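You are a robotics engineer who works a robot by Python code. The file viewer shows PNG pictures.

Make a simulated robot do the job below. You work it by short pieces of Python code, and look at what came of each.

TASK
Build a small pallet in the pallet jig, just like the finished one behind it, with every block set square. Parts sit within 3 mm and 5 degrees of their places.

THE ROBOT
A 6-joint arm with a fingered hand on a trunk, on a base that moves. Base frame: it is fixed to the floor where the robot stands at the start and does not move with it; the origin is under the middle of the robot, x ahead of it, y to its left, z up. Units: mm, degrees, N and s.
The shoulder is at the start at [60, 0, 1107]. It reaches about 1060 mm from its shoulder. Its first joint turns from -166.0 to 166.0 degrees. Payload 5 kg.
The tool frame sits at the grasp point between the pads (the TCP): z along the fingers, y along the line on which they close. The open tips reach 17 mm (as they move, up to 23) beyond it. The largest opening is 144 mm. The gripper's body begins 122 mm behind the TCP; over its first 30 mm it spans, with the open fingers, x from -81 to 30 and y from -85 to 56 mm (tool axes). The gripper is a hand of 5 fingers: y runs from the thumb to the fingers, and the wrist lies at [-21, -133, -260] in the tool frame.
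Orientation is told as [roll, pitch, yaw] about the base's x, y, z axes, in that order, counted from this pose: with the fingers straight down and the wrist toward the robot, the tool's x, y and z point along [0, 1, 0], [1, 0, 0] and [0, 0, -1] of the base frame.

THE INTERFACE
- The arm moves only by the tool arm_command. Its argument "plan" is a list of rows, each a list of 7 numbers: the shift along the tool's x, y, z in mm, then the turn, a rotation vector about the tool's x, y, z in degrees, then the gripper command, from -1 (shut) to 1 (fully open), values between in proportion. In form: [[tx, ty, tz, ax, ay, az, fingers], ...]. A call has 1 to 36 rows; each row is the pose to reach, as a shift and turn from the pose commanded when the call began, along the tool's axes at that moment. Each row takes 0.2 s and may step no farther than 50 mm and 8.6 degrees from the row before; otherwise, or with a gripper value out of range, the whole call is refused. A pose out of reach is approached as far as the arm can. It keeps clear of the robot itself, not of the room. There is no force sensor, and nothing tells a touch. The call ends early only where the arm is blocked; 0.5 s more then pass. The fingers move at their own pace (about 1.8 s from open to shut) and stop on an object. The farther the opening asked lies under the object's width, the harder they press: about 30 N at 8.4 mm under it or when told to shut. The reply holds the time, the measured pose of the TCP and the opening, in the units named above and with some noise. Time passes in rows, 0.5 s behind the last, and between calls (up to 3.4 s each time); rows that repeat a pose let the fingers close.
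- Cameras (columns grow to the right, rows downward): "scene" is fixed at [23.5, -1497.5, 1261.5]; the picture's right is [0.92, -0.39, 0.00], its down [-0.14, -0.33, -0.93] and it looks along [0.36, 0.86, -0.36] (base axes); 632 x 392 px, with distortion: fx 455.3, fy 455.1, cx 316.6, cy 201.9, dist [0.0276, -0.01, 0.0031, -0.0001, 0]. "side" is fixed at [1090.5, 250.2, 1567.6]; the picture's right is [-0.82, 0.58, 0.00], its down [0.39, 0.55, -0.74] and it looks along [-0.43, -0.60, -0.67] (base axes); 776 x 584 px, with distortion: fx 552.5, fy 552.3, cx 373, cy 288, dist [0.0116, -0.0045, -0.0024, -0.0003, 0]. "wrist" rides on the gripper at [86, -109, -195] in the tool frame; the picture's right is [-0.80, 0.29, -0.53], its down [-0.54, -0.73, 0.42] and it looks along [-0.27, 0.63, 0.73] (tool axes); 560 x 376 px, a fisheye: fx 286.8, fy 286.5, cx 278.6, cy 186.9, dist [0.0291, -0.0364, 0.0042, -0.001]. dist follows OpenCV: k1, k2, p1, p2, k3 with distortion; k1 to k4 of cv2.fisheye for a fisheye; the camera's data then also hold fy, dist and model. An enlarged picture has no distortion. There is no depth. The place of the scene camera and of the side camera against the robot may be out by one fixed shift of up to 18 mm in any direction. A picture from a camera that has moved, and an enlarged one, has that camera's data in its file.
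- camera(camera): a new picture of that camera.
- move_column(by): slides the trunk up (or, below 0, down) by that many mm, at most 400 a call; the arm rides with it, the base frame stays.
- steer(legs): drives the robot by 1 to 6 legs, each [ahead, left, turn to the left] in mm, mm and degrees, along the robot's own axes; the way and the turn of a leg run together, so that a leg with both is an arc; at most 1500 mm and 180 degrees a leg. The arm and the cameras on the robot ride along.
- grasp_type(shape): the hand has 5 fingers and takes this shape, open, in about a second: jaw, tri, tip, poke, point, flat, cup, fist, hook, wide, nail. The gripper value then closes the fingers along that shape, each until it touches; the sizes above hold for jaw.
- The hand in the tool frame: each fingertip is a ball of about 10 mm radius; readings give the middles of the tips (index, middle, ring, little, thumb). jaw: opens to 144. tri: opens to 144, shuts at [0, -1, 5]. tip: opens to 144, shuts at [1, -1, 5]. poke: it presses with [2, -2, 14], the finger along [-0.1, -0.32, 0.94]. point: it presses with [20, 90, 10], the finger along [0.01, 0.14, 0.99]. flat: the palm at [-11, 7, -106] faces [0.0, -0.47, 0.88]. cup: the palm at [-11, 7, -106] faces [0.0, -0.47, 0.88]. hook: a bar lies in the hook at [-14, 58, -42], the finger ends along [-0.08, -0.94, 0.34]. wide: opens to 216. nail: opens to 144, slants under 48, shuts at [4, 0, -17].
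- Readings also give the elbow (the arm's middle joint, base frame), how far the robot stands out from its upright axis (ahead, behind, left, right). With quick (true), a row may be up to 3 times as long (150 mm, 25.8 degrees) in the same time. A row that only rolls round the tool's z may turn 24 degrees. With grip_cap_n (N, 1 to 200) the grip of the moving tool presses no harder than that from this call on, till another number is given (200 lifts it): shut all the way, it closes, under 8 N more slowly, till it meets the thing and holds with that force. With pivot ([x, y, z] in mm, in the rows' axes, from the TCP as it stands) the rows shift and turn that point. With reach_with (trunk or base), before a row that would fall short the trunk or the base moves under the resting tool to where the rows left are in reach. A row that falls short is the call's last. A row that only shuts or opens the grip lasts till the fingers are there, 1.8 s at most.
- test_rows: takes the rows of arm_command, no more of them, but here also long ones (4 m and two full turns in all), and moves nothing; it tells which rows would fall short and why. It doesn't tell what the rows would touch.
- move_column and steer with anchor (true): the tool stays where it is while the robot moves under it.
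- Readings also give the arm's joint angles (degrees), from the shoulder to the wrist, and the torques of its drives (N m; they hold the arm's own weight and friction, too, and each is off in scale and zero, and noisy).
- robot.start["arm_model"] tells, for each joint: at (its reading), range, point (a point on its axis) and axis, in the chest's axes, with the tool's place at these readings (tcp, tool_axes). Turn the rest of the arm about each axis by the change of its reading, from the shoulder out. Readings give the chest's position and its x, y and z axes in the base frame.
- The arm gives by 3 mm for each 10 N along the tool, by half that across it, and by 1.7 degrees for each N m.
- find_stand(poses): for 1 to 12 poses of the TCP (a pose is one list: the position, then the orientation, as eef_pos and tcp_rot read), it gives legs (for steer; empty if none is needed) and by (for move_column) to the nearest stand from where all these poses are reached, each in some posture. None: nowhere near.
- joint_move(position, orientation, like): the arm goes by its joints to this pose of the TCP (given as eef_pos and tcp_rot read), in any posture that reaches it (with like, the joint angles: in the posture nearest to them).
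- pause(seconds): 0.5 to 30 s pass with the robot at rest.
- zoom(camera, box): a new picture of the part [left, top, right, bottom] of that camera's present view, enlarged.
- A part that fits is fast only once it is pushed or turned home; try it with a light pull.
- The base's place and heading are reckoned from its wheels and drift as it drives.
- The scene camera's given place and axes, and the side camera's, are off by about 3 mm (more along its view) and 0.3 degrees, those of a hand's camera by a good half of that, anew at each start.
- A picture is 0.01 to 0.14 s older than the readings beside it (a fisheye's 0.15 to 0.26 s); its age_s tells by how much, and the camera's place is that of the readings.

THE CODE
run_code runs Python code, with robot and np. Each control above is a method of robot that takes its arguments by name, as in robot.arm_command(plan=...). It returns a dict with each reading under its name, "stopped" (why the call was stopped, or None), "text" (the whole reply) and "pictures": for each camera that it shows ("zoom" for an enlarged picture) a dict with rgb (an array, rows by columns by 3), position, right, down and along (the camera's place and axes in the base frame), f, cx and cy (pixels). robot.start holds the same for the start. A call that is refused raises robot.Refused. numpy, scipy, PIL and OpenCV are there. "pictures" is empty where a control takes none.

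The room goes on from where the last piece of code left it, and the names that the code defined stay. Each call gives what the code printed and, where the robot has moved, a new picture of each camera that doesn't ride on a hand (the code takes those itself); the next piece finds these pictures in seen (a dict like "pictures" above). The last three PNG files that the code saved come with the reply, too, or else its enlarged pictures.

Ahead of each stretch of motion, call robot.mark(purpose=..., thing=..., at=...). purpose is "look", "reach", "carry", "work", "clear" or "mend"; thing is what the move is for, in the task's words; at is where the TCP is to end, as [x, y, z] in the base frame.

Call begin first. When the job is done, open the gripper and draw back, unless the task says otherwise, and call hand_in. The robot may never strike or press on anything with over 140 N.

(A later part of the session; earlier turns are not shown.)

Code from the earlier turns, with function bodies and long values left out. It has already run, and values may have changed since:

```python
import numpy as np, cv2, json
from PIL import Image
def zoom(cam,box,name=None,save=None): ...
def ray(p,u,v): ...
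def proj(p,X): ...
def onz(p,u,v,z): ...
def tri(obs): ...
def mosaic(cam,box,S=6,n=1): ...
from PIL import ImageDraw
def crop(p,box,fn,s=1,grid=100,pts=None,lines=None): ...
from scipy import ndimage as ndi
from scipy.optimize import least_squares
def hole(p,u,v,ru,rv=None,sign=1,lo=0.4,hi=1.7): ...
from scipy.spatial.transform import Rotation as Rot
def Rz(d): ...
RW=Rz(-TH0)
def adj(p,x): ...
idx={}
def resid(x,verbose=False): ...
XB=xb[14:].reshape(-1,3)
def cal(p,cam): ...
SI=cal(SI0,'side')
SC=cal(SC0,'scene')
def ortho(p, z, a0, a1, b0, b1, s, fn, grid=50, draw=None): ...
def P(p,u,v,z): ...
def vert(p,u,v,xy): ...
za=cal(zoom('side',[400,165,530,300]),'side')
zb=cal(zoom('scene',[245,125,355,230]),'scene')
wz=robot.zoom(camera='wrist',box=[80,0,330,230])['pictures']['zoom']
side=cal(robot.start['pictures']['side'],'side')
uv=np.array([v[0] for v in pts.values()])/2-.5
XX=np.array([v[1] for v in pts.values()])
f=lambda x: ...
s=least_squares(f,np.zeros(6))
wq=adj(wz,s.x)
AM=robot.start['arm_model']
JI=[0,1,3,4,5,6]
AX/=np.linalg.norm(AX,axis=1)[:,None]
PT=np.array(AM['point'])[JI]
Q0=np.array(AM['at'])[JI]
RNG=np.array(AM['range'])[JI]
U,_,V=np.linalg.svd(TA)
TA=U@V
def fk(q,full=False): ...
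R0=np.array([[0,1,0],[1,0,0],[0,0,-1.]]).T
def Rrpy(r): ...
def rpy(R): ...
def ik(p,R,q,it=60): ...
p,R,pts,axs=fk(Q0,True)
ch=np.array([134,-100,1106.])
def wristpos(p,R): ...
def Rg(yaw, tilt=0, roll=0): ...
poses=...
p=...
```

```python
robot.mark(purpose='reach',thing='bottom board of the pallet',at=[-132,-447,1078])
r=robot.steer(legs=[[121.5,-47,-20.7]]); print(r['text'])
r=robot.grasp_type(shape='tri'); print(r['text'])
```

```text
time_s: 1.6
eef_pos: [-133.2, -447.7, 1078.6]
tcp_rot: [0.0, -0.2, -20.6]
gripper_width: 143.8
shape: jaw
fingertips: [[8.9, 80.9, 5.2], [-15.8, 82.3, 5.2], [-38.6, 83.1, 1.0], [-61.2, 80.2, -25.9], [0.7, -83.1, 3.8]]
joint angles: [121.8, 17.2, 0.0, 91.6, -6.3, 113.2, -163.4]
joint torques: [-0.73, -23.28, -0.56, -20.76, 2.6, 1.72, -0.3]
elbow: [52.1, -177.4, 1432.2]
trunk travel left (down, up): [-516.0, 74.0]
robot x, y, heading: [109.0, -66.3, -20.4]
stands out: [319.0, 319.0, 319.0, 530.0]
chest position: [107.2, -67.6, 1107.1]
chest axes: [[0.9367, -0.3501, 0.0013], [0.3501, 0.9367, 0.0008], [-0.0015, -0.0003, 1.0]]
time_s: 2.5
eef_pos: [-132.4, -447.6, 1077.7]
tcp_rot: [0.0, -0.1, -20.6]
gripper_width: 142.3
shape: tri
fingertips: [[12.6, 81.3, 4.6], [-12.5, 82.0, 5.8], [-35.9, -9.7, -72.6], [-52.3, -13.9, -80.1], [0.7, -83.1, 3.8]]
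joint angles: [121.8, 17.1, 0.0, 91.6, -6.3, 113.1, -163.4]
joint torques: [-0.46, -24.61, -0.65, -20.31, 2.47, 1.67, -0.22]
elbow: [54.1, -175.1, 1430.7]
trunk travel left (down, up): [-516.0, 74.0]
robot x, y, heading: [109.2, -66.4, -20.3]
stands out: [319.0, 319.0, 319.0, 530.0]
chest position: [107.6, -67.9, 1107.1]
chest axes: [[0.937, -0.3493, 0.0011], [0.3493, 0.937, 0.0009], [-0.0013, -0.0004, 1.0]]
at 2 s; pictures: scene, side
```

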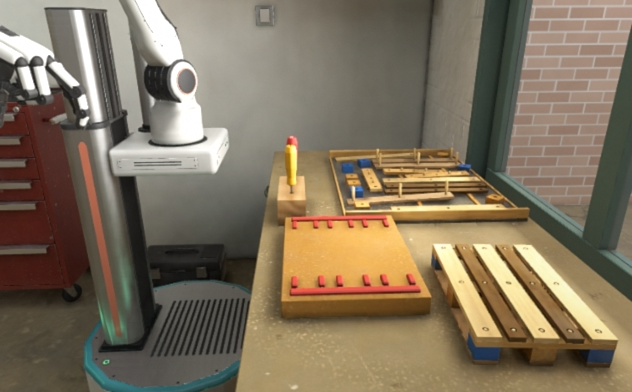

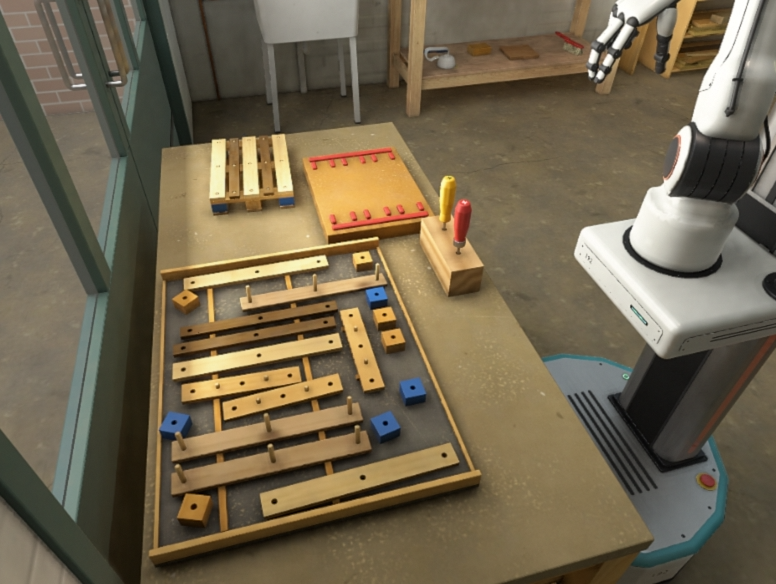

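```python
from scipy.spatial.transform import Slerp
CAL={'R':RW.copy(),'t':np.array([10,-0.6,2.7])}
def b2w(p,R=None): return CAL['R']@np.array(p,float)+CAL['t'] if R is None else (CAL['R']@np.array(p,float)+CAL['t'],CAL['R']@R)
def w2b(p,R=None): return CAL['R'].T@(np.array(p,float)-CAL['t']) if R is None else (CAL['R'].T@(np.array(p,float)-CAL['t']),CAL['R'].T@R)
S={'r':r,'cmd':(np.array(r['eef_pos']),Rrpy(r['tcp_rot'])),'g':1.0}
LOG=[]
def meas(r=None):
    r=r or S['r']; return b2w(np.array(r['eef_pos']),Rrpy(r['tcp_rot']))
def cmdw(): return b2w(*S['cmd'])
def qnow(): return np.array(S['r']['joint angles'])[JI]
def chest():
    A=np.array(S['r']['chest axes']).T; U,_,V=np.linalg.svd(A); return b2w(np.array(S['r']['chest position']),U@V)
def gv(w): return float(np.clip(-1+2*w/142.3,-1,1))
def path(wps,start=None,vmax=42,wmax=7.5,acc=14,blend=45,vend=6):
    """wps: list of dict(p,R,w[,v][,r]); rounded corners, smooth speed. returns rows of (p,R,g)"""
    p0,Rs=start or cmdw()
    Ps=[np.array(p0,float)]+[np.array(w['p'],float) for w in wps]
    Rs=[Rs];Gs=[S['g']]
    for w in wps: Rs.append(w.get('R',Rs[-1])); Gs.append(gv(w['w']) if 'w' in w else w.get('g',Gs[-1]))
    ang=[np.degrees(Rot.from_matrix(Rs[i].T@Rs[i+1]).magnitude()) for i in range(len(wps))]
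    Ln=[max(np.linalg.norm(Ps[i+1]-Ps[i]),ang[i]*1.0,0.05) for i in range(len(wps))]
    cum=np.r_[0,np.cumsum(Ln)]; sl=Slerp(cum,Rot.from_matrix(np.array(Rs)))
    Ps=np.array(Ps)
    def lin(s):
        s=np.clip(s,0,cum[-1]); return np.array([np.interp(s,cum,Ps[:,k]) for k in range(3)]),sl(s),np.interp(s,cum,Gs)
    n=int(max(60,cum[-1]/1.5)); ss=np.linspace(0,cum[-1],n); D=[]
    for s in ss:
        p,R,g=lin(s)
        for i in range(1,len(wps)):
            b=min(wps[i-1].get('r',blend),Ln[i-1]*.5,Ln[i]*.5)
            if abs(s-cum[i])<b:
                t=(s-cum[i]+b)/(2*b); A,RA,_=lin(cum[i]-b); C,RC,_=lin(cum[i]+b); B=Ps[i]; RB=Rot.from_matrix(Rs[i])
                p=(1-t)**2*A+2*t*(1-t)*B+t*t*C
                R=RB*Rot.from_rotvec((1-t)**2*(RB.inv()*RA).as_rotvec()+t*t*(RB.inv()*RC).as_rotvec())
        D.append((p,R,g))
    pp=np.array([d[0] for d in D]); rr=Rot.concatenate([d[1] for d in D]); gg=np.array([d[2] for d in D])
    dl=np.linalg.norm(np.diff(pp,axis=0),axis=1); da=np.degrees((rr[:-1].inv()*rr[1:]).magnitude())
    seg=np.clip(np.searchsorted(cum,ss[1:])-1,0,len(wps)-1); vm=np.array([wps[i].get('v',vmax) for i in seg])
    ds=np.maximum(np.maximum(dl,da*vmax/wmax),1e-6)
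    v=vm.astype(float).copy(); v[0]=min(v[0],vend*1.5); v[-1]=min(v[-1],vend)
    for i in range(1,len(v)): v[i]=min(v[i],np.sqrt(v[i-1]**2+2*acc*ds[i]))
    for i in range(len(v)-2,-1,-1): v[i]=min(v[i],np.sqrt(v[i+1]**2+2*acc*ds[i]))
    T=np.r_[0,np.cumsum(ds/v)]; N=int(np.ceil(T[-1])); tt=np.linspace(0,T[-1],N+1)[1:]
    sl2=Slerp(T,rr)
    return [(np.array([np.interp(t,T,pp[:,k]) for k in range(3)]),sl2(min(t,T[-1])).as_matrix(),float(np.interp(t,T,gg))) for t in tt]
def segd(a,b,c,d):
    A=a+np.linspace(0,1,25)[:,None]*(b-a); u=d-c; t=np.clip((A-c)@u/(u@u),0,1); return np.linalg.norm(A-c-t[:,None]*u,axis=1).min()
OBS=[(np.array([536,-289.4,860.]),np.array([536,-289.4,968.]),16),(np.array([538.4,-200,860.]),np.array([538.4,-200,968.]),16),(np.array([536,-305,820.]),np.array([536,-185,820.]),48)]
HAND=[((-21,-133,-260),(-21,-91,-204),55),((-21,-91,-204),(-22,15,-100),52),((0,55,-60),(0,60,5),32),((0,-60,-130),(0,-50,0),28),((86,-109,-195),(60,-100,-200),35)]
def check(rows,held=None,verbose=True,q=None):
    cp,cR=chest(); q=qnow() if q is None else q; out=[]; dmin=1e9;wh=None
    for i,(p,R,g) in enumerate(rows):
        q2,e=ik(cR.T@(p-cp),cR.T@R,q); dq=np.abs(q2-q).max(); q=q2
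        _,_,pts,_=fk(q,True); pts=pts@cR.T+cp
        caps=[(pts[1],pts[2],65),(pts[2],pts[3],60),(pts[3],pts[4],52)]+[(p+R@np.array(a,float),p+R@np.array(b,float),rad) for a,b,rad in HAND+(held or [])]
        for j,(a,b,rad) in enumerate(caps):
            for c,d,r2 in OBS:
                dd=segd(a,b,c,d)-rad-r2
                if dd<dmin: dmin=dd;wh=(i,j)
        out.append(np.r_[q,e,dq,np.linalg.norm(pts[4]-pts[1])])
    out=np.array(out)
    if verbose: print('rows',len(rows),'qmin',out[:,:6].min(0),'qmax',out[:,:6].max(0),'\n  qend',out[-1,:6],'min|q5|',np.abs(out[:,4]).min().round(1),'ikerr',out[:,6].max().round(1),'maxdq',out[:,7].max().round(1),'reach',out[:,8].max().round(0),'clear',round(dmin),wh)
    return out
def torows(rows):
    p0,Rc=S['cmd']; plan=[]
    for p,R,g in rows:
        pb,Rb=w2b(p,R); plan.append([float(x) for x in np.r_[Rc.T@(pb-p0),Rot.from_matrix(Rc.T@Rb).as_rotvec(degrees=True),g]])
    return plan
def run(rows,**kw):
    for i in range(0,len(rows),36):
        ch=rows[i:i+36]; r=robot.arm_command(plan=torows(ch),**kw)
        S['r']=r; S['cmd']=w2b(*ch[-1][:2]); S['g']=ch[-1][2]; LOG.append(r['text'])
        p,R=meas(); pc,Rc=cmdw()
        print('t',r['time_s'],'at',p,rpy(R),'err',p-pc,Rot.from_matrix(R@Rc.T).as_rotvec(degrees=True).round(2).tolist(),'w',r['gripper_width'],'stopped',r['stopped'])
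        if r['stopped']: print(r['text']); raise RuntimeError('stopped')
    return r
def mark(purpose,thing,p): robot.mark(purpose=purpose,thing=thing,at=[round(float(x),1) for x in w2b(p)])
print(cmdw()[0],rpy(cmdw()[1]),chest()[0])
rows=path([dict(p=(330,-470,1078),R=Rg(-30),w=110,r=120),dict(p=(720,-300,1040),R=Rg(-78),w=60,r=120),dict(p=(835,-213,905),R=Rg(-87.5),w=46)],vmax=47,wmax=8)
o=check(rows); print(o[:,[0,1,2,3,4,5,7]])
print(robot.test_rows(plan=torows(rows))['text'])
```

```text
[  44.4 -466.1 1080.4] [ 0.  -0.1  0.1] [ 134.7  -26.1 1109.8]
rows 22 qmin [   5.5  -13.2   85.1  -63.1   31.7 -160.3] qmax [120.8  38.8 128.5  24.3 110.4  87.5] 
  qend [  5.5  38.8  85.1 -63.1  69.6  87.5] min|q5| 31.7 ikerr 0.0 maxdq 28.5 reach 617.0 clear 49 (12, 6)
[[ 120.8   15.7   93.7   -4.   110.4 -160.3    3.1]
 [ 118.6   12.7   97.7    0.1  105.6 -154.3    6. ]
 [ 114.8    8.6  103.     5.7   98.4 -145.4    8.8]
 [ 110.1    4.3  108.2   11.4   90.4 -135.4   10.1]
 [ 104.6    0.5  112.5   16.4   82.2 -124.8   10.6]
 [  98.5   -3.1  116.5   20.5   73.5 -113.5   11.3]
 [  91.7   -6.5  120.2   23.3   64.5 -101.1   12.4]
 [  84.1   -9.4  123.5   24.3   55.2  -87.    14.2]
 [  75.7  -11.8  126.1   22.1   46.   -70.    16.9]
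 [  66.5  -13.2  128.    14.9   38.   -48.9   21.1]
 [  57.   -13.1  128.5    1.1   32.6  -22.5   26.3]
 [  47.7  -11.3  127.5  -17.5   31.7    6.    28.5]
 [  39.1   -7.8  124.8  -34.2   35.2   30.1   24.1]
 [  31.6   -3.1  120.6  -45.7   41.3   47.    16.9]
 [  25.2    2.6  115.2  -52.7   48.4   58.3   11.2]
 [  19.9    8.9  109.5  -57.    54.7   66.4    8.1]
 [  15.7   15.4  104.   -59.7   59.6   72.7    6.5]
 [  12.2   21.9   99.   -61.4   63.1   78.     6.5]
 [   9.4   28.2   94.4  -62.4   65.4   82.5    6.3]
 [   7.3   33.6   89.9  -62.9   67.4   85.5    5.4]
 [   6.    37.2   86.6  -63.1   68.9   86.9    3.6]
 [   5.5   38.8   85.1  -63.1   69.6   87.5    1.6]]
every row is in reach
fingertips at the last pose, as now bent (base frame): [[684.0, -570.0, 898.0], [660.0, -563.0, 897.0], [667.0, -469.0, 975.0], [653.0, -460.0, 983.0], [724.0, -410.0, 900.0]]
at 2 s; pictures: scene, side
```

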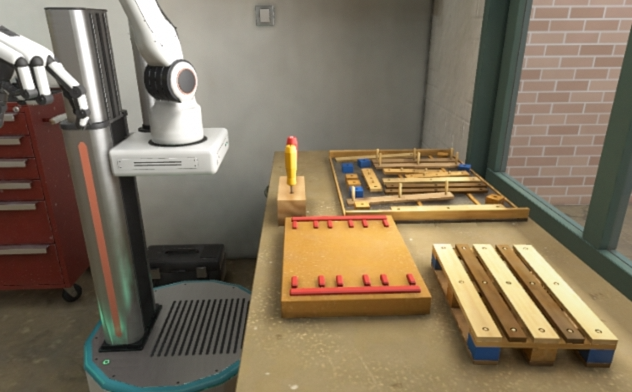

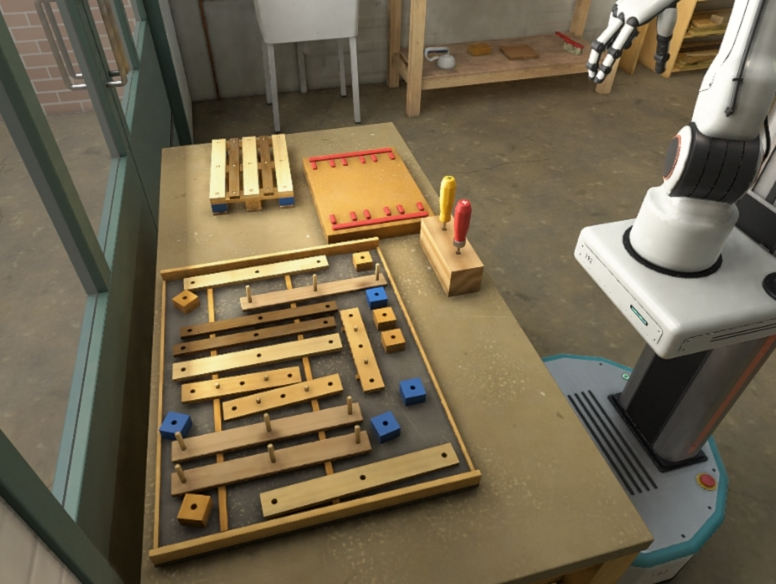

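```python
def sols(p,R,n=24):
    cp,cR=chest(); sol=[]
    for k in range(n):
        q0=np.r_[np.degrees(-np.arctan2(p[1]-cp[1],p[0]-cp[0]-60)),50,60,np.random.uniform(-160,160),np.random.choice([-60,60]),np.random.uniform(-170,170)]
        q,e=ik(cR.T@(np.array(p)-cp),cR.T@R,q0,it=80)
        if e<0.5 and q[2]>9 and not any(np.abs(q-s).max()<5 for s in sol): sol.append(q)
    return sorted(sol,key=lambda q:-q[4])
poses.update({'near board':((567,-550,830),0,0),'K1':((720,-282,812),0,0),'K3':((720,-42,812),0,0),'B2':((720,78,812),0,0),'B3':((785,134,812),12,0),'C3':((783,-42,812),0,0),'near corner L':((567,-418,848),0,0),'K3-90':((720,-42,812),-90,0)})
for k,(p,y,t) in poses.items():
    print(k.ljust(18),[s.round(0).astype(int).tolist() for s in sols(p,Rg(y,t),14)])
```

```text
BB1                [[5, 48, 84, -65, 64, 98], [5, 48, 84, 150, -64, -47]]
BB2                [[1, 72, 39, 13, 88, -130], [1, 72, 39, -115, -88, 102]]
BB2m               [[-20, 73, 38, -67, 102, 86]]
BB3                [[-3, 72, 38, 15, 85, -125], [-3, 72, 38, -116, -85, 104]]
B4                 [[-10, 82, 24, -55, 49, 50], [-10, 82, 24, 150, -49, -105]]
K5                 [[-20, 82, 25, -57, 51, 51], [-20, 82, 25, 150, -51, -102]]
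K4                 [[10, 79, 29, -50, 41, 45], [10, 79, 29, 151, -41, -114]]
C1                 [[-11, 71, 41, -65, 95, 84]]
C1p                []
C2                 [[-16, 55, 70, -62, 84, 100]]
W1                 [[12, 64, 53, -62, 72, 79], [12, 64, 53, 158, -72, -61]]
W2                 [[-7, 63, 57, -64, 84, 90]]
W3                 [[-8, 56, 69, 26, 68, -126], [-8, 56, 69, -117, -68, 92]]
far board          [[56, 59, 55, 24, 60, -93], [56, 59, 55, -124, -60, 119]]
far corner 0       []
far corner -90     [[46, 65, 46, -50, 54, 50], [46, 65, 46, 158, -54, -101]]
far corner -90 t   [[44, 61, 57, -65, 47, 69], [44, 61, 57, 140, -47, -86]]
far corner 0 t     [[62, 85, 13, 25, 76, -98], [62, 85, 14, -113, -75, 124]]
mid end            [[65, 70, 37, 18, 72, -100], [65, 70, 37, -122, -72, 120]]
near corner        [[71, 62, 53, 22, 69, -110], [71, 62, 53, -119, -69, 108]]
cross              [[55, 46, 78, -52, 36, 59], [55, 46, 78, 147, -36, -103]]
near board         [[67, 43, 90, 39, 51, -118], [67, 43, 90, -114, -51, 88]]
K1                 [[36, 32, 115, 78, 24, -119], [36, 32, 115, -90, -24, 73]]
K3                 [[6, 23, 130, 158, 12, -169], [6, 23, 130, -15, -12, 17]]
B2                 [[-12, 23, 129, -145, 13, 149], [-12, 23, 129, 41, -13, -25]]
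B3                 [[-13, 31, 115, 15, -4, -12]]
C3                 [[5, 29, 119, 148, 7, -156], [5, 29, 119, -28, -7, 27]]
near corner L      [[60, 27, 115, 53, 41, -124], [60, 27, 115, -105, -41, 77]]
K3-90              [[-13, 35, 107, -63, 66, 117], [-13, 35, 107, 153, -66, -27]]
at 2 s; pictures: none, as the robot has not moved
```

```python
rows=path([dict(p=(330,-470,1078),R=Rg(-30),w=110,r=120),dict(p=(700,-300,1040),R=Rg(-78),w=60,r=120),dict(p=(835,-216,880),R=Rg(-87.5),w=44)],vmax=46,wmax=8)
o=check(rows)
mark('reach','bottom board of the pallet',rows[-1][0])
r=run(rows); print(r['text'])
w=robot.camera(camera='wrist')['pictures']['wrist']; Image.fromarray(w['rgb']).resize((1120,752)).save('c.png')
```

```text
rows 23 qmin [   5.7  -14.    85.4  -63.5   31.5 -160.4] qmax [120.8  40.9 129.1  24.3 110.5  90.1] 
  qend [  5.7  40.9  85.4 -63.5  67.2  90.1] min|q5| 31.5 ikerr 0.0 maxdq 28.2 reach 616.0 clear 47 (13, 6)
t 8.7 at [ 834.3 -214.5  879.3] [ -0.    0.2 -87.4] err [-0.7  1.5 -0.7] [0.2, 0.01, 0.1] w 45.7 stopped None
time_s: 8.7
eef_pos: [695.5, -491.5, 876.6]
tcp_rot: [0.0, 0.2, -108.1]
gripper_width: 45.7
shape: tri
fingertips: [[12.0, 31.8, 4.3], [-13.2, 31.8, 6.4], [-34.7, -10.3, -78.9], [-52.0, -11.5, -86.7], [-0.2, -34.4, 4.6]]
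joint angles: [5.7, 40.3, 0.0, 86.2, -63.3, 67.0, 90.2]
joint torques: [-0.55, -32.16, -0.5, -20.59, -2.52, 0.01, -0.13]
elbow: [396.3, -203.0, 1352.2]
joints allow a turn about the tool's z of: [70.0, -50.0]
trunk travel left (down, up): [-516.0, 74.0]
robot x, y, heading: [109.1, -66.4, -20.3]
stands out: [796.0, 319.0, 319.0, 319.0]
chest position: [112.2, -68.8, 1107.1]
chest axes: [[0.937, -0.3493, -0.0014], [0.3493, 0.937, -0.0001], [0.0014, -0.0005, 1.0]]
at 9 s; pictures: scene, side, c.png
```

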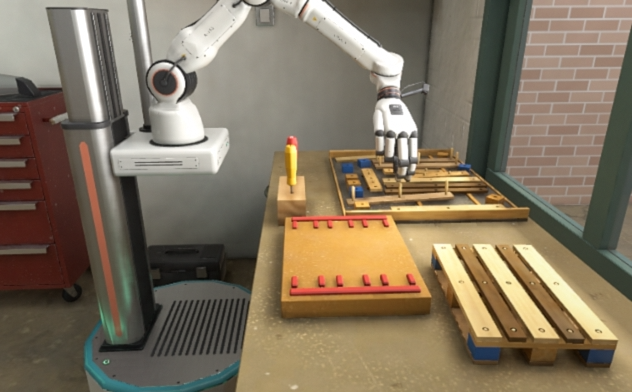

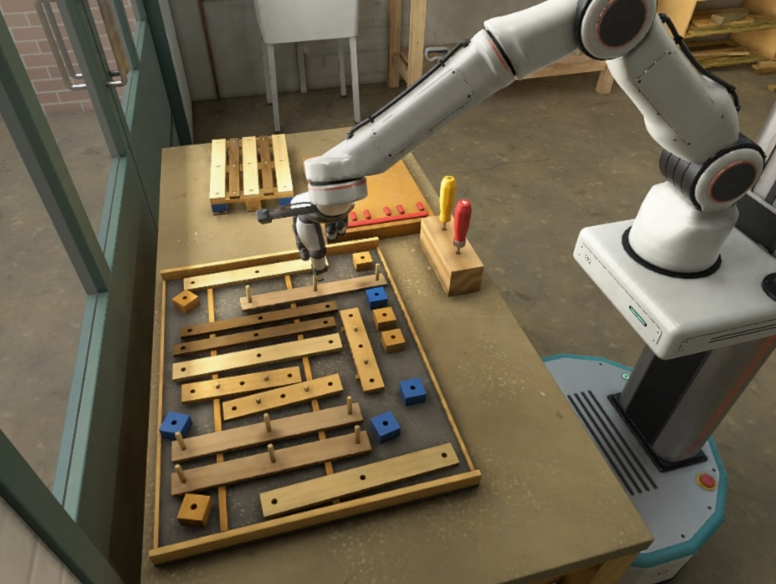

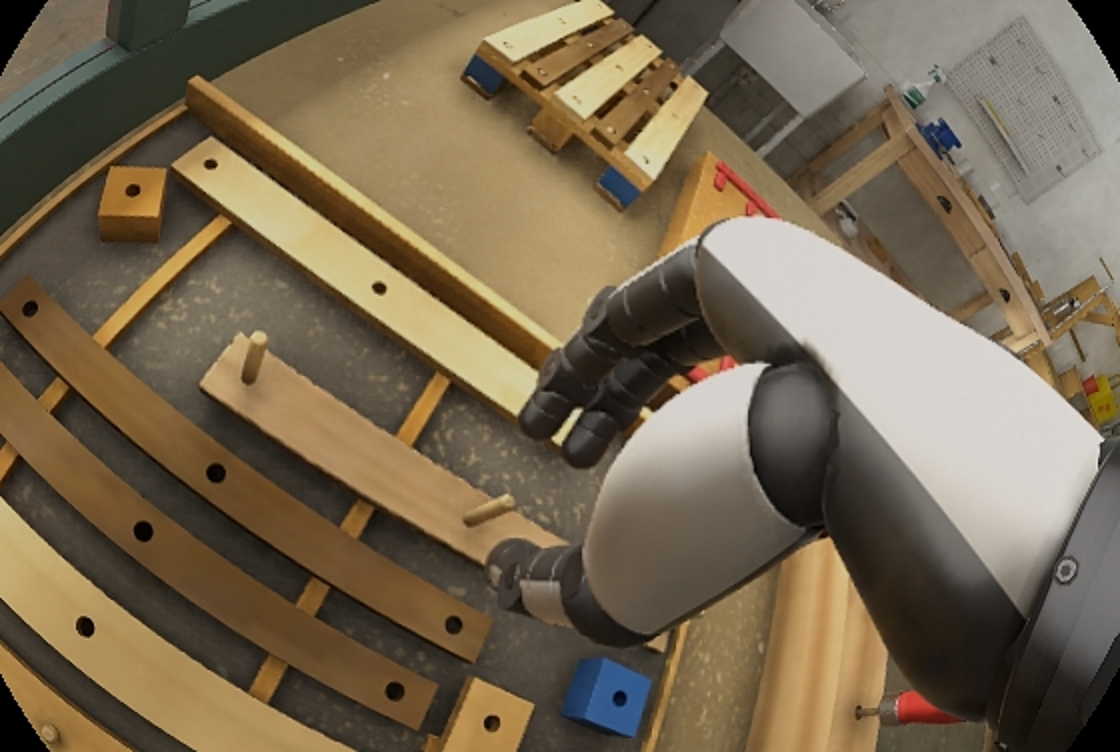

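```python
def fimg(p,sig=0.7):
    if 'F' not in p: p['F']=cv2.GaussianBlur(p['rgb'].astype(np.float32),(0,0),sig)
    return p['F']
def search(p,uv,n,rng,pol=None,minc=3.0):
    F=fimg(p); st=0.25 if rng<=6 else 0.5; t=np.arange(-rng-1,rng+1.01,st)
    tg=np.stack([-n[:,1],n[:,0]],1); acc=0
    offs=(-1.,0,1.) if p['f']>600 else (0.,)
    for o in offs:
        xs=(uv[:,0,None]+o*tg[:,0,None]+n[:,0,None]*t).astype(np.float32); ys=(uv[:,1,None]+o*tg[:,1,None]+n[:,1,None]*t).astype(np.float32)
        acc=acc+cv2.remap(F,xs,ys,cv2.INTER_CUBIC,borderMode=cv2.BORDER_REPLICATE)
    acc=acc/len(offs)
    d=ndi.gaussian_filter1d(acc,0.5/st,axis=1,order=1)/st
    m=np.linalg.norm(d,axis=2)/np.sqrt(3)
    if pol is not None:
        sgn=d.sum(2)*pol[:,None]; m=np.where((pol[:,None]!=0)&(sgn<0),0,m)
    k=int(round(1/st)); ismax=np.zeros_like(m,bool); ismax[:,k:-k]=((m[:,1:-1]>=m[:,:-2])&(m[:,1:-1]>=m[:,2:]))[:,k-1:m.shape[1]-k-1]
    sc=np.where(ismax,np.sqrt(m)*np.exp(-0.5*(t/(rng*0.8))**2),0)
    i=np.clip(sc.argmax(1),1,len(t)-2); r_=np.arange(len(uv))
    a,b,c=m[r_,i-1],m[r_,i],m[r_,i+1]; den=a-2*b+c; fr=np.where(den<-1e-6,0.5*(a-c)/np.minimum(den,-1e-6),0)
    H,W=F.shape[:2]
    ok=(sc.max(1)>0)&(b>minc)&(uv[:,0]>rng+2)&(uv[:,0]<W-rng-3)&(uv[:,1]>rng+2)&(uv[:,1]<H-rng-3)
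    return t[i]+np.clip(fr,-1,1)*st,ok,b
def circ(c,r=4.6,n=24):
    a=np.linspace(0,2*np.pi,n,endpoint=False); e=np.stack([np.cos(a),np.sin(a),0*a],1)
    return np.array(c)+r*e, np.stack([-e[:,1],e[:,0],0*a],1)
def normals(p,X,T):
    uv=proj(p,X); t=proj(p,X+0.2*T)-uv; t/=np.linalg.norm(t,axis=1)[:,None]+1e-9
    return uv,np.stack([t[:,1],-t[:,0]],1)
def movecam(p,x,about=None):
    R=Rot.from_rotvec(np.radians(x[3:6])).as_matrix(); q=dict(p); o=p['position'] if about is None else about
    q.update(position=o+R@(p['position']-o)+x[:3],right=R@p['right'],down=R@p['down'],along=R@p['along']); return q
def wcam(p):
    A=np.stack([p['right'],p['down'],p['along']],1); U,_,V=np.linalg.svd(A); A=CAL['R']@U@V
    q=dict(p); q.update(position=b2w(p['position']),right=A[:,0],down=A[:,1],along=A[:,2]); fimg(q); return q
HOL={k:XB[idx[k]] for k in idx if k!='FP'}
for k in ['W3']: HOL[k]=np.array([HOL[k][0],HOL[k].mean(0),HOL[k][1]])
ww=wcam(w); allh=np.concatenate(list(HOL.values()))
crop(ww,[0,0,560,376],'c.png',s=2,pts=proj(ww,allh))
za=cal(zoom('side',[270,195,400,293]),'side'); zb=cal(zoom('scene',[350,125,455,190]),'scene')
p,R=meas(); tips=p+np.array(S['r']['fingertips'])@R.T
crop(za,[0,0,776,584],'a.png',pts=proj(za,tips)); crop(zb,[0,0,632,389],'b.png',s=1.5,pts=proj(zb,tips))
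```

```text
at 9 s; pictures: c.png, a.png, b.png
```

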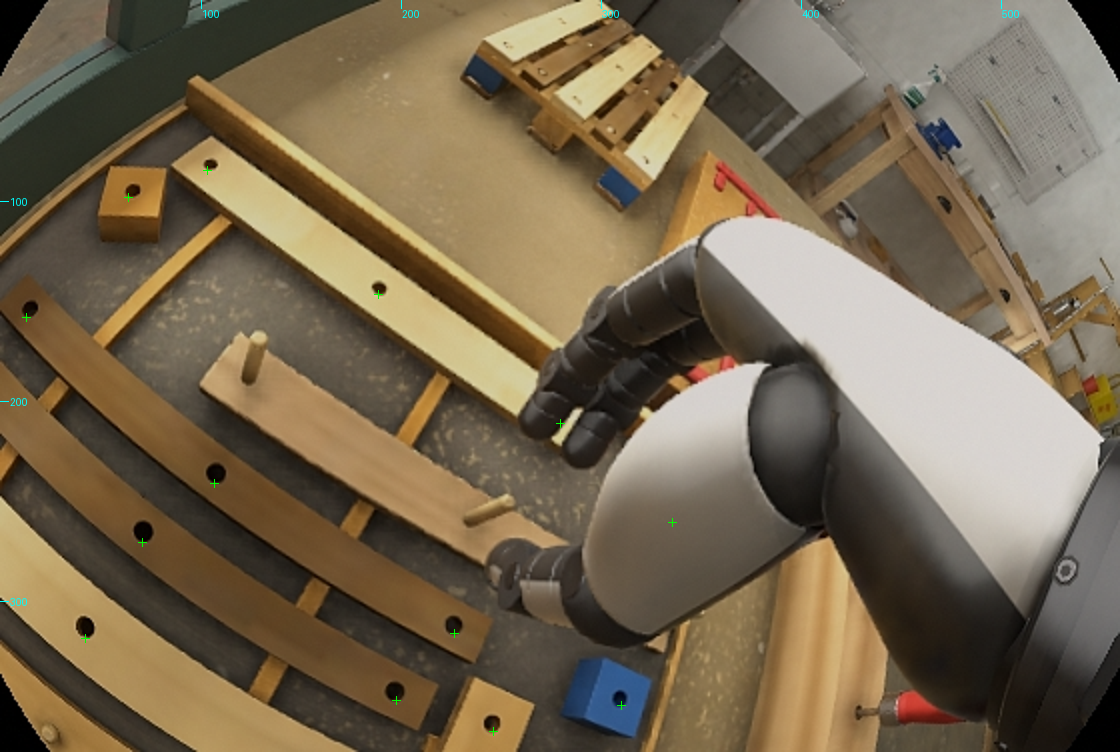

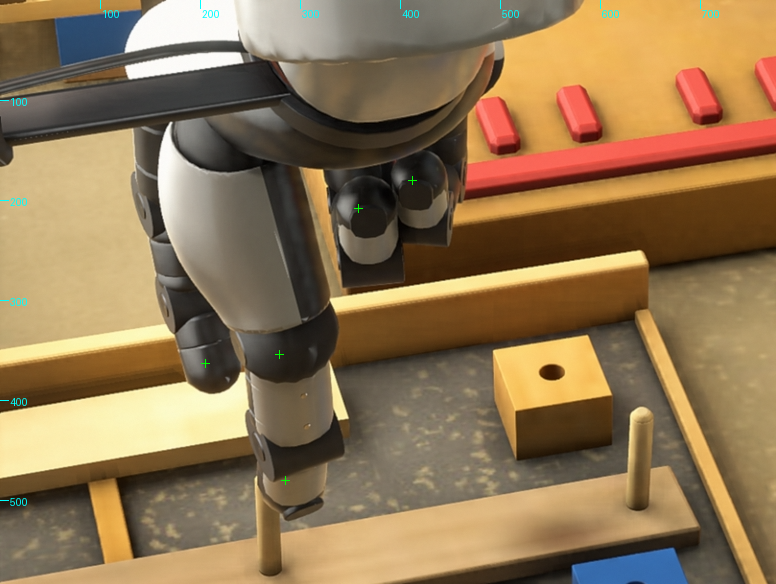

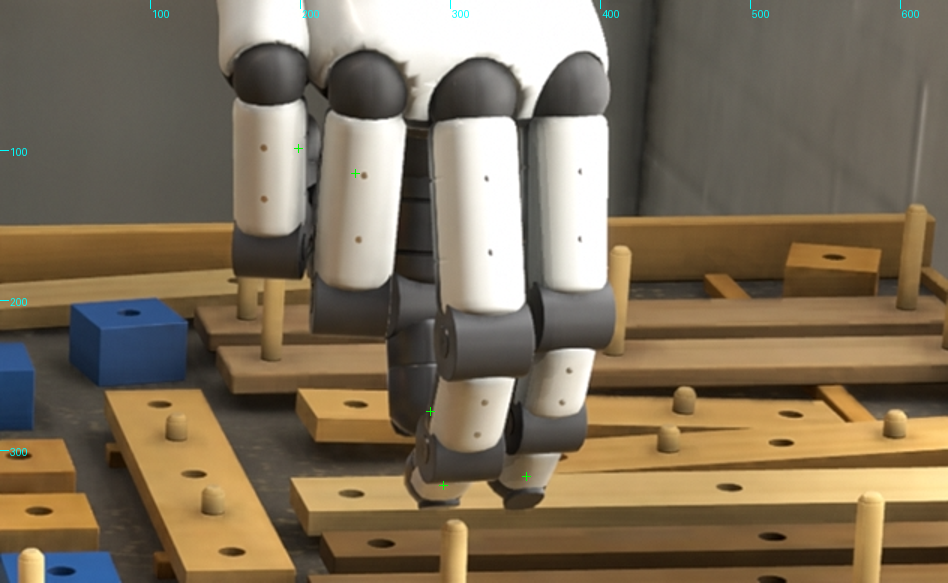

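```python
def holefind(p,X,rad=4.6,rng=7):
    # find a dark hole near the projection of X; returns centre in pixels and quality
    C,T=circ(X,rad,32); uv,n=normals(p,C,T); c=uv.mean(0)
    n*=np.sign(((uv-c)*n).sum(1))[:,None]
    F=fimg(p).sum(2); H,W=F.shape
    if not(10<c[0]<W-10 and 10<c[1]<H-10): return None
    best=None; gs=np.arange(-rng,rng+.1,max(0.5,rng/14))
    DX,DY=np.meshgrid(gs,gs); d=np.stack([DX.ravel(),DY.ravel()],1)
    def samp(k): q=(c+(uv-c)*k)[None]+d[:,None]; return cv2.remap(F,q[...,0].astype(np.float32),q[...,1].astype(np.float32),cv2.INTER_LINEAR)
    sc=np.percentile(samp(1.35)-samp(0.65),25,axis=1); i=sc.argmax(); off=d[i].copy()
    if sc[i]<15: return None
    rr=max(1.2,0.35*np.linalg.norm(uv-c,axis=1).min())
    for it in range(3):
        t,ok,m=search(p,uv+off,n,rr,pol=np.ones(len(uv)))
        if ok.sum()<20: return None
        A=np.c_[n,np.ones(len(n))][ok]; s=least_squares(lambda x:A@x-t[ok],np.zeros(3),loss='soft_l1',f_scale=.2); off+=s.x[:2]
    return proj(p,X)[0]+off,float(np.std(s.fun))
def pnp(p,Xs,rng=7,verbose=True,prior=(5,.5)):
    o=[(X,holefind(p,X,rng=rng)) for X in Xs]; o=[(X,h[0]) for X,h in o if h is not None and h[1]<0.35]
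    XX=np.array([a for a,b in o]); uv=np.array([b for a,b in o])
    s=least_squares(lambda x:np.r_[(proj(movecam(p,x),XX)-uv).ravel()/.15,x[:3]/prior[0],x[3:]/prior[1]],np.zeros(6),loss='cauchy',f_scale=2)
    if verbose: print('pnp',len(o),s.x.round(2).tolist(),'res px',(np.linalg.norm(s.fun[:-6].reshape(-1,2),axis=1)*.15).round(2).tolist())
    return movecam(p,s.x),s.x,XX,uv
wfit,x,XX,uv=pnp(ww,allh)
p,R=meas()
Rx=Rot.from_rotvec(np.radians(x[3:])).as_matrix(); pt=wfit['position']+Rx@(p-ww['position']); print('tcp by wrist cam',pt,pt-p)
print('cam in tool',R.T@(ww['position']-p))
def ball(p,c,rad):
    d=c-p['position']; d/=np.linalg.norm(d); e1=np.cross(d,[0,0,1.]); e1/=np.linalg.norm(e1); e2=np.cross(d,e1); a=np.linspace(0,2*np.pi,25)
    return proj(p,c+rad*(np.cos(a)[:,None]*e1+np.sin(a)[:,None]*e2))
tips2=pt+np.array(S['r']['fingertips'])@(Rx@R).T
wz=wcam(robot.zoom(camera='wrist',box=[225,170,345,320])['pictures']['zoom']); wz=movecam(wz,x)
crop(wz,[0,0,560,560],'c.png',s=1.6,lines=[ball(wz,t,10) for t in tips2[[0,1,4]]])
crop(za,[130,280,430,560],'a.png',s=3,lines=[ball(za,t,10) for t in tips2[[0,1,4]]]); crop(zb,[230,200,420,360],'b.png',s=4,lines=[ball(zb,t,10) for t in tips2[[0,1,4]]])
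```

```text
pnp 11 [-1.94, 3.26, 0.36, 0.17, 0.07, 0.21] res px [0.03, 0.19, 0.08, 0.13, 0.06, 0.07, 0.02, 0.08, 0.07, 0.03, 0.12]
tcp by wrist cam [ 832.6 -211.   879.4] [-1.8  3.6  0.1]
cam in tool [  85.  -109.2 -194.2]
at 9 s; pictures: c.png, a.png, b.png
```

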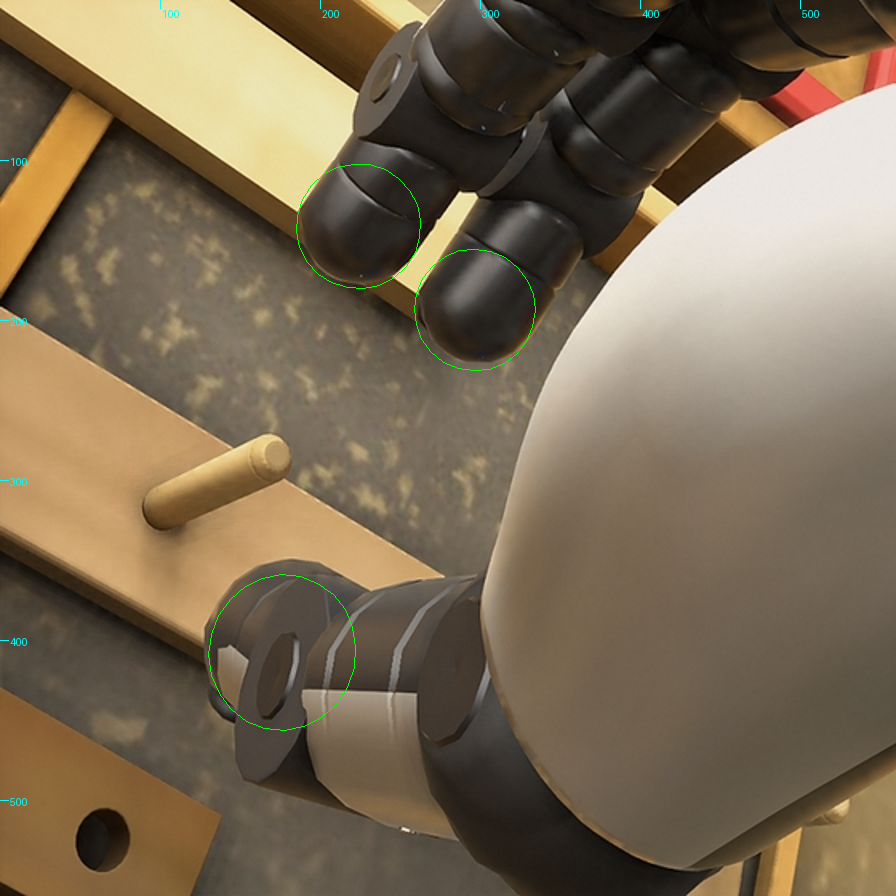

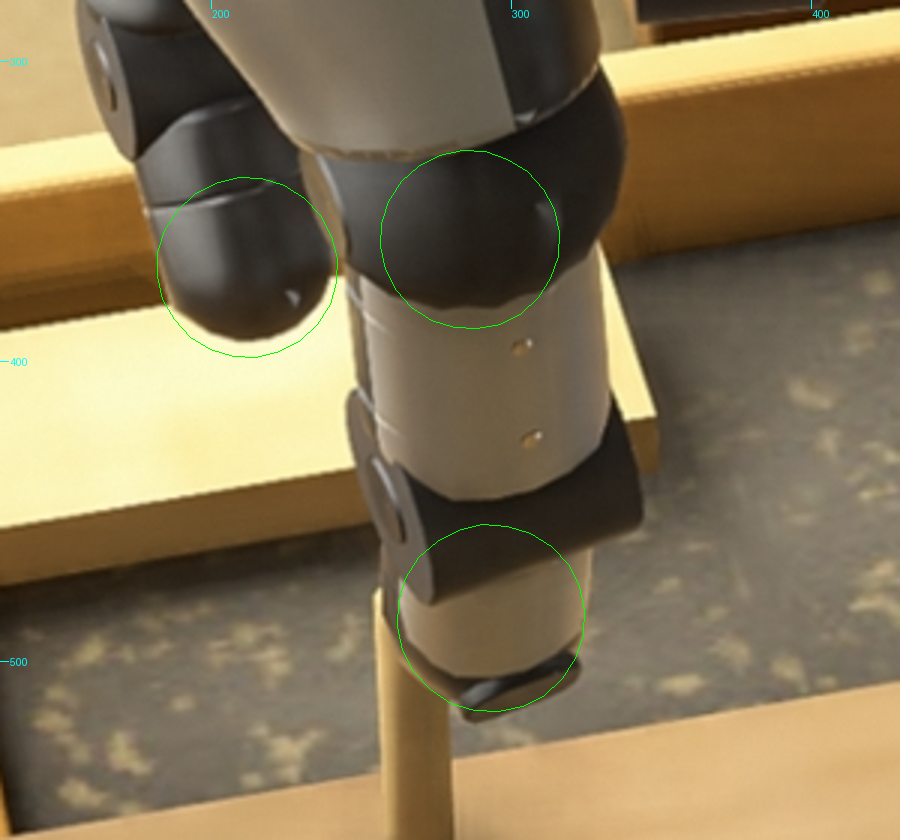

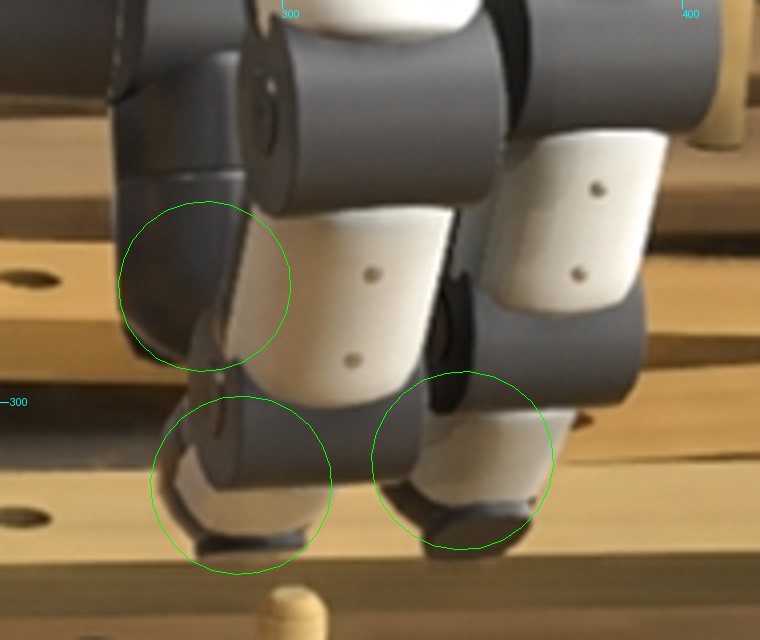

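```python
CAL['t']=CAL['t']+(pt-p)
PNP=[dict(r=S['r'],camb=dict(w),XX=XX,uv=uv)]
SC_=263.51/264
MOD={'BB':dict(L=300*SC_,W=36*SC_,H=8.,holes=[],dow=[(x*SC_,40.) for x in (-132,0,132)]),
     'W':dict(L=300*SC_,W=36*SC_,H=8.,holes=[x*SC_ for x in (-132,0,132)],dow=[]),
     'D':dict(L=300*SC_,W=24*SC_,H=8.,holes=[x*SC_ for x in (-132,0,132)],dow=[]),
     'C':dict(L=200*SC_,W=36*SC_,H=8.,holes=[x*SC_ for x in (-82,0,82)],dow=[(x*SC_,8.) for x in (-41,41)]),
     'K':dict(L=36*SC_,W=36*SC_,H=24.,holes=[0.],dow=[])}
RD=3.9; RH=4.6
def samples(m,p,R,cam,step=None,bottom=True):
    c=R.T@(cam['position']-p); L,W,H=m['L']/2,m['W']/2,m['H']; X=[];T=[];K=[]
    step=step or (3 if m['L']<50 else 5)
    lo=np.array([-L,-W,-H]);hi=np.array([L,W,0.]); vis=lambda ax,sg:(c[ax]>hi[ax]) if sg else (c[ax]<lo[ax])
    for ax in range(3):
        o1,o2=[k for k in range(3) if k!=ax]
        for s1 in (0,1):
            for s2 in (0,1):
                if not(vis(o1,s1) or vis(o2,s2)): continue
                isb=(ax<2 and s2==0)
                if isb and not bottom: continue
                ln=hi[ax]-lo[ax]; n=max(2,int((ln-4)/(step if ln>50 else 3)))
                for t in np.linspace(lo[ax]+2.5,hi[ax]-2.5,n):
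                    q=np.zeros(3);q[ax]=t;q[o1]=(lo,hi)[s1][o1];q[o2]=(lo,hi)[s2][o2];X.append(q);T.append(np.eye(3)[ax]);K.append(3 if isb else 0)
    if c[2]>0:
        for x in m['holes']:
            a,b=circ((x,0,0),RH,24); X+=list(a);T+=list(b);K+=[1]*24
    for x,h in m['dow']:
        d=c[:2]-[x,0]; d/=np.linalg.norm(d); e=np.array([-d[1],d[0],0])
        for z in np.arange(2,h-2.5,2.5):
            for sg in (-1,1): X.append(np.array([x,0,z])+sg*RD*e);T.append(np.array([0,0,1.])*sg);K.append(2)
        for a in np.linspace(-1.1,1.1,7):
            v=np.cos(a)*np.r_[d,0]+np.sin(a)*e; X.append(np.array([x,0,0])+RD*v); T.append(np.cross([0,0,1.],v));K.append(2)
    return np.array(X),np.array(T),np.array(K)
def handcaps(p=None,R=None):
    if p is None: p,R=meas()
    t=np.array(S['r']['fingertips']); C=[]
    for i in (0,1):
        kn=np.array([(22,-2)[i],40,-88.]); pip=np.array([t[i][0]+6,t[i][1]*.6+38,-42.])
        C+=[(t[i],t[i]+[2,9,-22],12),(t[i]+[2,9,-22],pip,14),(pip,kn,14)]
    C+=[(t[4],t[4]+[0,-6,-28],13),(t[4]+[0,-6,-28],np.array([3,-55,-65.]),15),(np.array([3,-55,-70.]),np.array([5,-55,-125.]),24),(np.array([-45,45,-50.]),np.array([-50,-10,-80.]),28),(np.array([-21,-91,-204.]),np.array([-22,15,-105.]),48),(np.array([-21,-91,-204.]),np.array([-21,-133,-260.]),50)]
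    return [(p+R@a,p+R@b,r) for a,b,r in C]
def occluded(cam,X,caps=(),boxes=()):
    o=cam['position']; D=X-o; Ln=np.linalg.norm(D,axis=1); D=D/Ln[:,None]; occ=np.zeros(len(X),bool)
    for a,b,r in caps:
        for s in np.linspace(0,1,max(2,int(np.linalg.norm(b-a)/(r*.5))+1)):
            c=a+s*(b-a)-o; t=D@c; occ|=(np.linalg.norm(c-t[:,None]*D,axis=1)<r)&(t<Ln+r*.3)&(t>0)
    for m,p,R in boxes:
        ol=R.T@(o-p); Dl=D@R; lo=np.array([-m['L']/2,-m['W']/2,-m['H']])-.6; hi=np.array([m['L']/2,m['W']/2,0])+.6
        t1=(lo-ol)/(Dl+1e-12); t2=(hi-ol)/(Dl+1e-12); tn=np.minimum(t1,t2).max(1); tf=np.maximum(t1,t2).min(1)
        occ|=(tn<tf)&(tn<Ln-3)
    return occ
def step(p,R,x): return p+x[:3],Rot.from_rotvec(np.radians(x[3:6])).as_matrix()@R
def fit(m,p,R,cams,rngs=(3,1.8,1,.7),caps=(),boxes=(),prior=(10,10,10,5,5,5),bottom=True,verbose=True,kinds=None):
    p0,R0_=np.array(p,float),R; x=np.zeros(6); prior=np.array(prior,float)
    for rg in rngs:
        p,R=step(p0,R0_,x); data=[]
        for cam in cams:
            X,T,K=samples(m,p,R,cam,bottom=bottom); Xw=X@R.T+p
            keep=~occluded(cam,Xw,list(caps),boxes)&((Xw-cam['position'])@cam['along']>30)
            if m['dow']: keep&=~(occluded(cam,Xw,[(p+R@[x_,0,2],p+R@[x_,0,h-3],4.6) for x_,h in m['dow']])&(K!=2))
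            if kinds is not None: keep&=np.isin(K,kinds)
            if keep.sum()<3: continue
            X,T,K,Xw=X[keep],T[keep],K[keep],Xw[keep]
            uv,n=normals(cam,Xw,T@R.T); pol=np.zeros(len(X))
            for hx in m['holes']:
                mk=(K==1)&(np.abs(X[:,0]-hx)<6); cc=proj(cam,p+R@[hx,0,0])[0]; pol[mk]=np.sign(((uv[mk]-cc)*n[mk]).sum(1))
            mmpx=np.median((Xw-cam['position'])@cam['along'])/cam['f']
            t,ok,mag=search(cam,uv,n,max(1.5,rg/mmpx),pol,minc=2.0)
            if ok.sum(): data.append((cam,X[ok],uv[ok]+n[ok]*t[ok,None],n[ok],mmpx,K[ok],np.minimum(1,mag[ok]/6)*np.where(K[ok]==3,.5,1)))
        def res(x):
            p,R=step(p0,R0_,x)
            return np.concatenate([((proj(c,X@R.T+p)-q)*n).sum(1)*mm*wt/.2 for c,X,q,n,mm,K,wt in data]+[x/prior])
        s=least_squares(res,x,loss='cauchy',f_scale=max(1,rg*1.2)); x=s.x
    p,R=step(p0,R0_,x); rr=s.fun[:-6]*.2
    cov=np.linalg.inv(s.jac.T@s.jac)
    if verbose: print('  fit',p.round(2).tolist(),'rot',Rot.from_matrix(R).as_euler('xyz',degrees=True).round(2).tolist(),'n',[len(d[1]) for d in data],'inl %.2f med %.2f'%((np.abs(rr)<.35).mean(),np.median(np.abs(rr))),'sd',(3*np.sqrt(np.diag(cov))).round(2).tolist())
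    return p,R
def show(m,p,R,cam,fn,s=None,pad=40,extra=None):
    X,T,K=samples(m,p,R,cam); uv=proj(cam,X@R.T+p); H,W=cam['rgb'].shape[:2]
    l,t=np.maximum(uv.min(0)-pad,0); r_,b=np.minimum(uv.max(0)+pad,[W,H]); l,t,r_,b=int(l),int(t),int(r_),int(b)
    s=s or min(4,1100/(r_-l),800/(b-t))
    im=Image.fromarray(cam['rgb']).crop((l,t,r_,b)).resize((int((r_-l)*s),int((b-t)*s)),Image.BICUBIC); d=ImageDraw.Draw(im)
    for u,v in uv: x,y=(u+.5-l)*s,(v+.5-t)*s; d.ellipse([x-1,y-1,x+1,y+1],fill=(0,255,0))
    if fn: im.save(fn)
    return im
def Reul(x,y,z): return Rot.from_euler('xyz',[x,y,z],degrees=True).as_matrix()
PART={}
for k in ['W1','D1','D2','W2','W3','C1','C2','C3']:
    h=HOL[k]; d=h[0]-h[2]; d/=np.linalg.norm(d); y=np.cross([0,0,1.],d); y/=np.linalg.norm(y)
    PART[k]=(k[0],h.mean(0),np.stack([d,y,np.cross(d,y)],1))
PART['BB1']=('BB',np.array([836,-213.3,807.5]),Reul(0,-1.8,2.5)); PART['BB2']=('BB',np.array([965.4,95.4,809.1]),np.eye(3)); PART['BB3']=('BB',np.array([965.6,150.9,809.1]),np.eye(3))
for k,a in dict(K1=0,K2=0,K3=0,B1=0,B2=0,B3=11,B4=-27,K4=-38,K5=-20).items(): PART[k]=('K',HOL[k][0],Rz(a))
for k in ['SI','SC']: globals()[k].pop('g',None)
for k,(t,p,R) in list(PART.items()):
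    print(k,end=''); bx=[(MOD[v[0]],v[1],v[2]) for kk,v in PART.items() if kk!=k and np.linalg.norm(v[1]-p)<330]
    p,R=fit(MOD[t],p,R,[SI,SC],boxes=bx,prior=(5,5,5,.5,.5,8) if t!='K' else (3,3,.5,.1,.1,10)); PART[k]=(t,p,R)
show(MOD['BB'],*PART['BB1'][1:],SI,'a.png'); show(MOD['BB'],*PART['BB1'][1:],SC,'b.png'); show(MOD['K'],*PART['B4'][1:],SI,'c.png')
```

```text
W1  fit [945.03, -300.09, 809.13] rot [-0.01, 0.0, 0.62] n [269, 209] inl 0.94 med 0.09 sd [0.1, 0.09, 0.06, 0.2, 0.03, 0.05]
D1  fit [952.77, -160.72, 809.04] rot [1.0, 0.0, -0.09] n [239, 242] inl 0.73 med 0.15 sd [0.09, 0.12, 0.07, 0.41, 0.04, 0.07]
D2  fit [965.22, -118.23, 808.99] rot [0.43, 0.02, -0.13] n [265, 205] inl 0.86 med 0.16 sd [0.11, 0.19, 0.09, 0.47, 0.05, 0.11]
W2  fit [965.27, -66.52, 809.11] rot [0.07, 0.0, -0.13] n [273, 226] inl 0.98 med 0.07 sd [0.08, 0.07, 0.05, 0.17, 0.03, 0.04]
W3  fit [840.71, 210.74, 807.62] rot [0.02, -2.12, 3.06] n [273, 233] inl 0.94 med 0.05 sd [0.08, 0.05, 0.05, 0.18, 0.03, 0.03]
C1  fit [999.71, -11.94, 807.08] rot [0.06, -2.86, -0.25] n [222, 187] inl 0.97 med 0.08 sd [0.08, 0.08, 0.07, 0.23, 0.07, 0.08]
C2  fit [935.49, 32.27, 807.0] rot [0.28, 2.73, 1.36] n [235, 202] inl 0.96 med 0.09 sd [0.07, 0.08, 0.07, 0.27, 0.06, 0.08]
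C3  fit [782.65, -42.17, 809.09] rot [0.16, -0.01, -90.12] n [247, 236] inl 0.99 med 0.06 sd [0.05, 0.11, 0.08, 0.06, 0.38, 0.04]
BB1  fit [836.16, -214.01, 806.99] rot [1.1, -2.07, 2.79] n [311, 273] inl 0.84 med 0.10 sd [0.07, 0.11, 0.06, 0.2, 0.04, 0.07]
BB2  fit [965.61, 95.33, 808.63] rot [0.99, 0.01, -0.13] n [306, 281] inl 0.85 med 0.15 sd [0.06, 0.1, 0.07, 0.23, 0.05, 0.06]
BB3  fit [965.71, 151.19, 808.55] rot [0.8, 0.01, -0.11] n [304, 246] inl 0.91 med 0.13 sd [0.06, 0.09, 0.08, 0.24, 0.05, 0.06]
K1  fit [720.39, -281.71, 816.93] rot [0.05, 0.31, -0.21] n [102, 81] inl 0.98 med 0.07 sd [0.1, 0.16, 0.1, 0.29, 0.49, 0.51]
K2  fit [720.72, -102.06, 816.94] rot [0.19, 0.04, 0.03] n [102, 87] inl 0.97 med 0.10 sd [0.11, 0.15, 0.1, 0.39, 0.3, 0.53]
K3  fit [720.84, -42.19, 816.9] rot [0.27, 0.03, -0.01] n [102, 88] inl 0.98 med 0.08 sd [0.1, 0.14, 0.1, 0.38, 0.28, 0.48]
B1  fit [720.61, -161.93, 816.93] rot [0.39, 0.14, -0.27] n [92, 89] inl 0.91 med 0.12 sd [0.12, 0.17, 0.12, 0.44, 0.6, 0.63]
B2  fit [721.12, 77.76, 816.92] rot [0.46, 0.04, -0.12] n [101, 102] inl 0.96 med 0.11 sd [0.1, 0.14, 0.12, 0.43, 0.3, 0.46]
B3  fit [784.65, 133.97, 816.85] rot [0.46, -0.11, 11.26] n [97, 99] inl 0.94 med 0.11 sd [0.11, 0.15, 0.13, 0.58, 0.27, 0.39]
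B4  fit [1110.05, 48.23, 816.92] rot [0.45, 0.22, -26.92] n [91, 85] inl 0.93 med 0.11 sd [0.12, 0.15, 0.12, 0.51, 0.26, 0.5]
K4  fit [1091.1, -246.61, 816.98] rot [0.03, 0.02, -50.52] n [102, 79] inl 0.97 med 0.07 sd [0.11, 0.13, 0.08, 0.26, 0.24, 0.42]
K5  fit [1082.53, 199.29, 816.93] rot [0.33, 0.1, -20.21] n [98, 74] inl 0.98 med 0.09 sd [0.1, 0.13, 0.11, 0.47, 0.29, 0.4]
at 9 s; pictures: a.png, b.png, c.png
```

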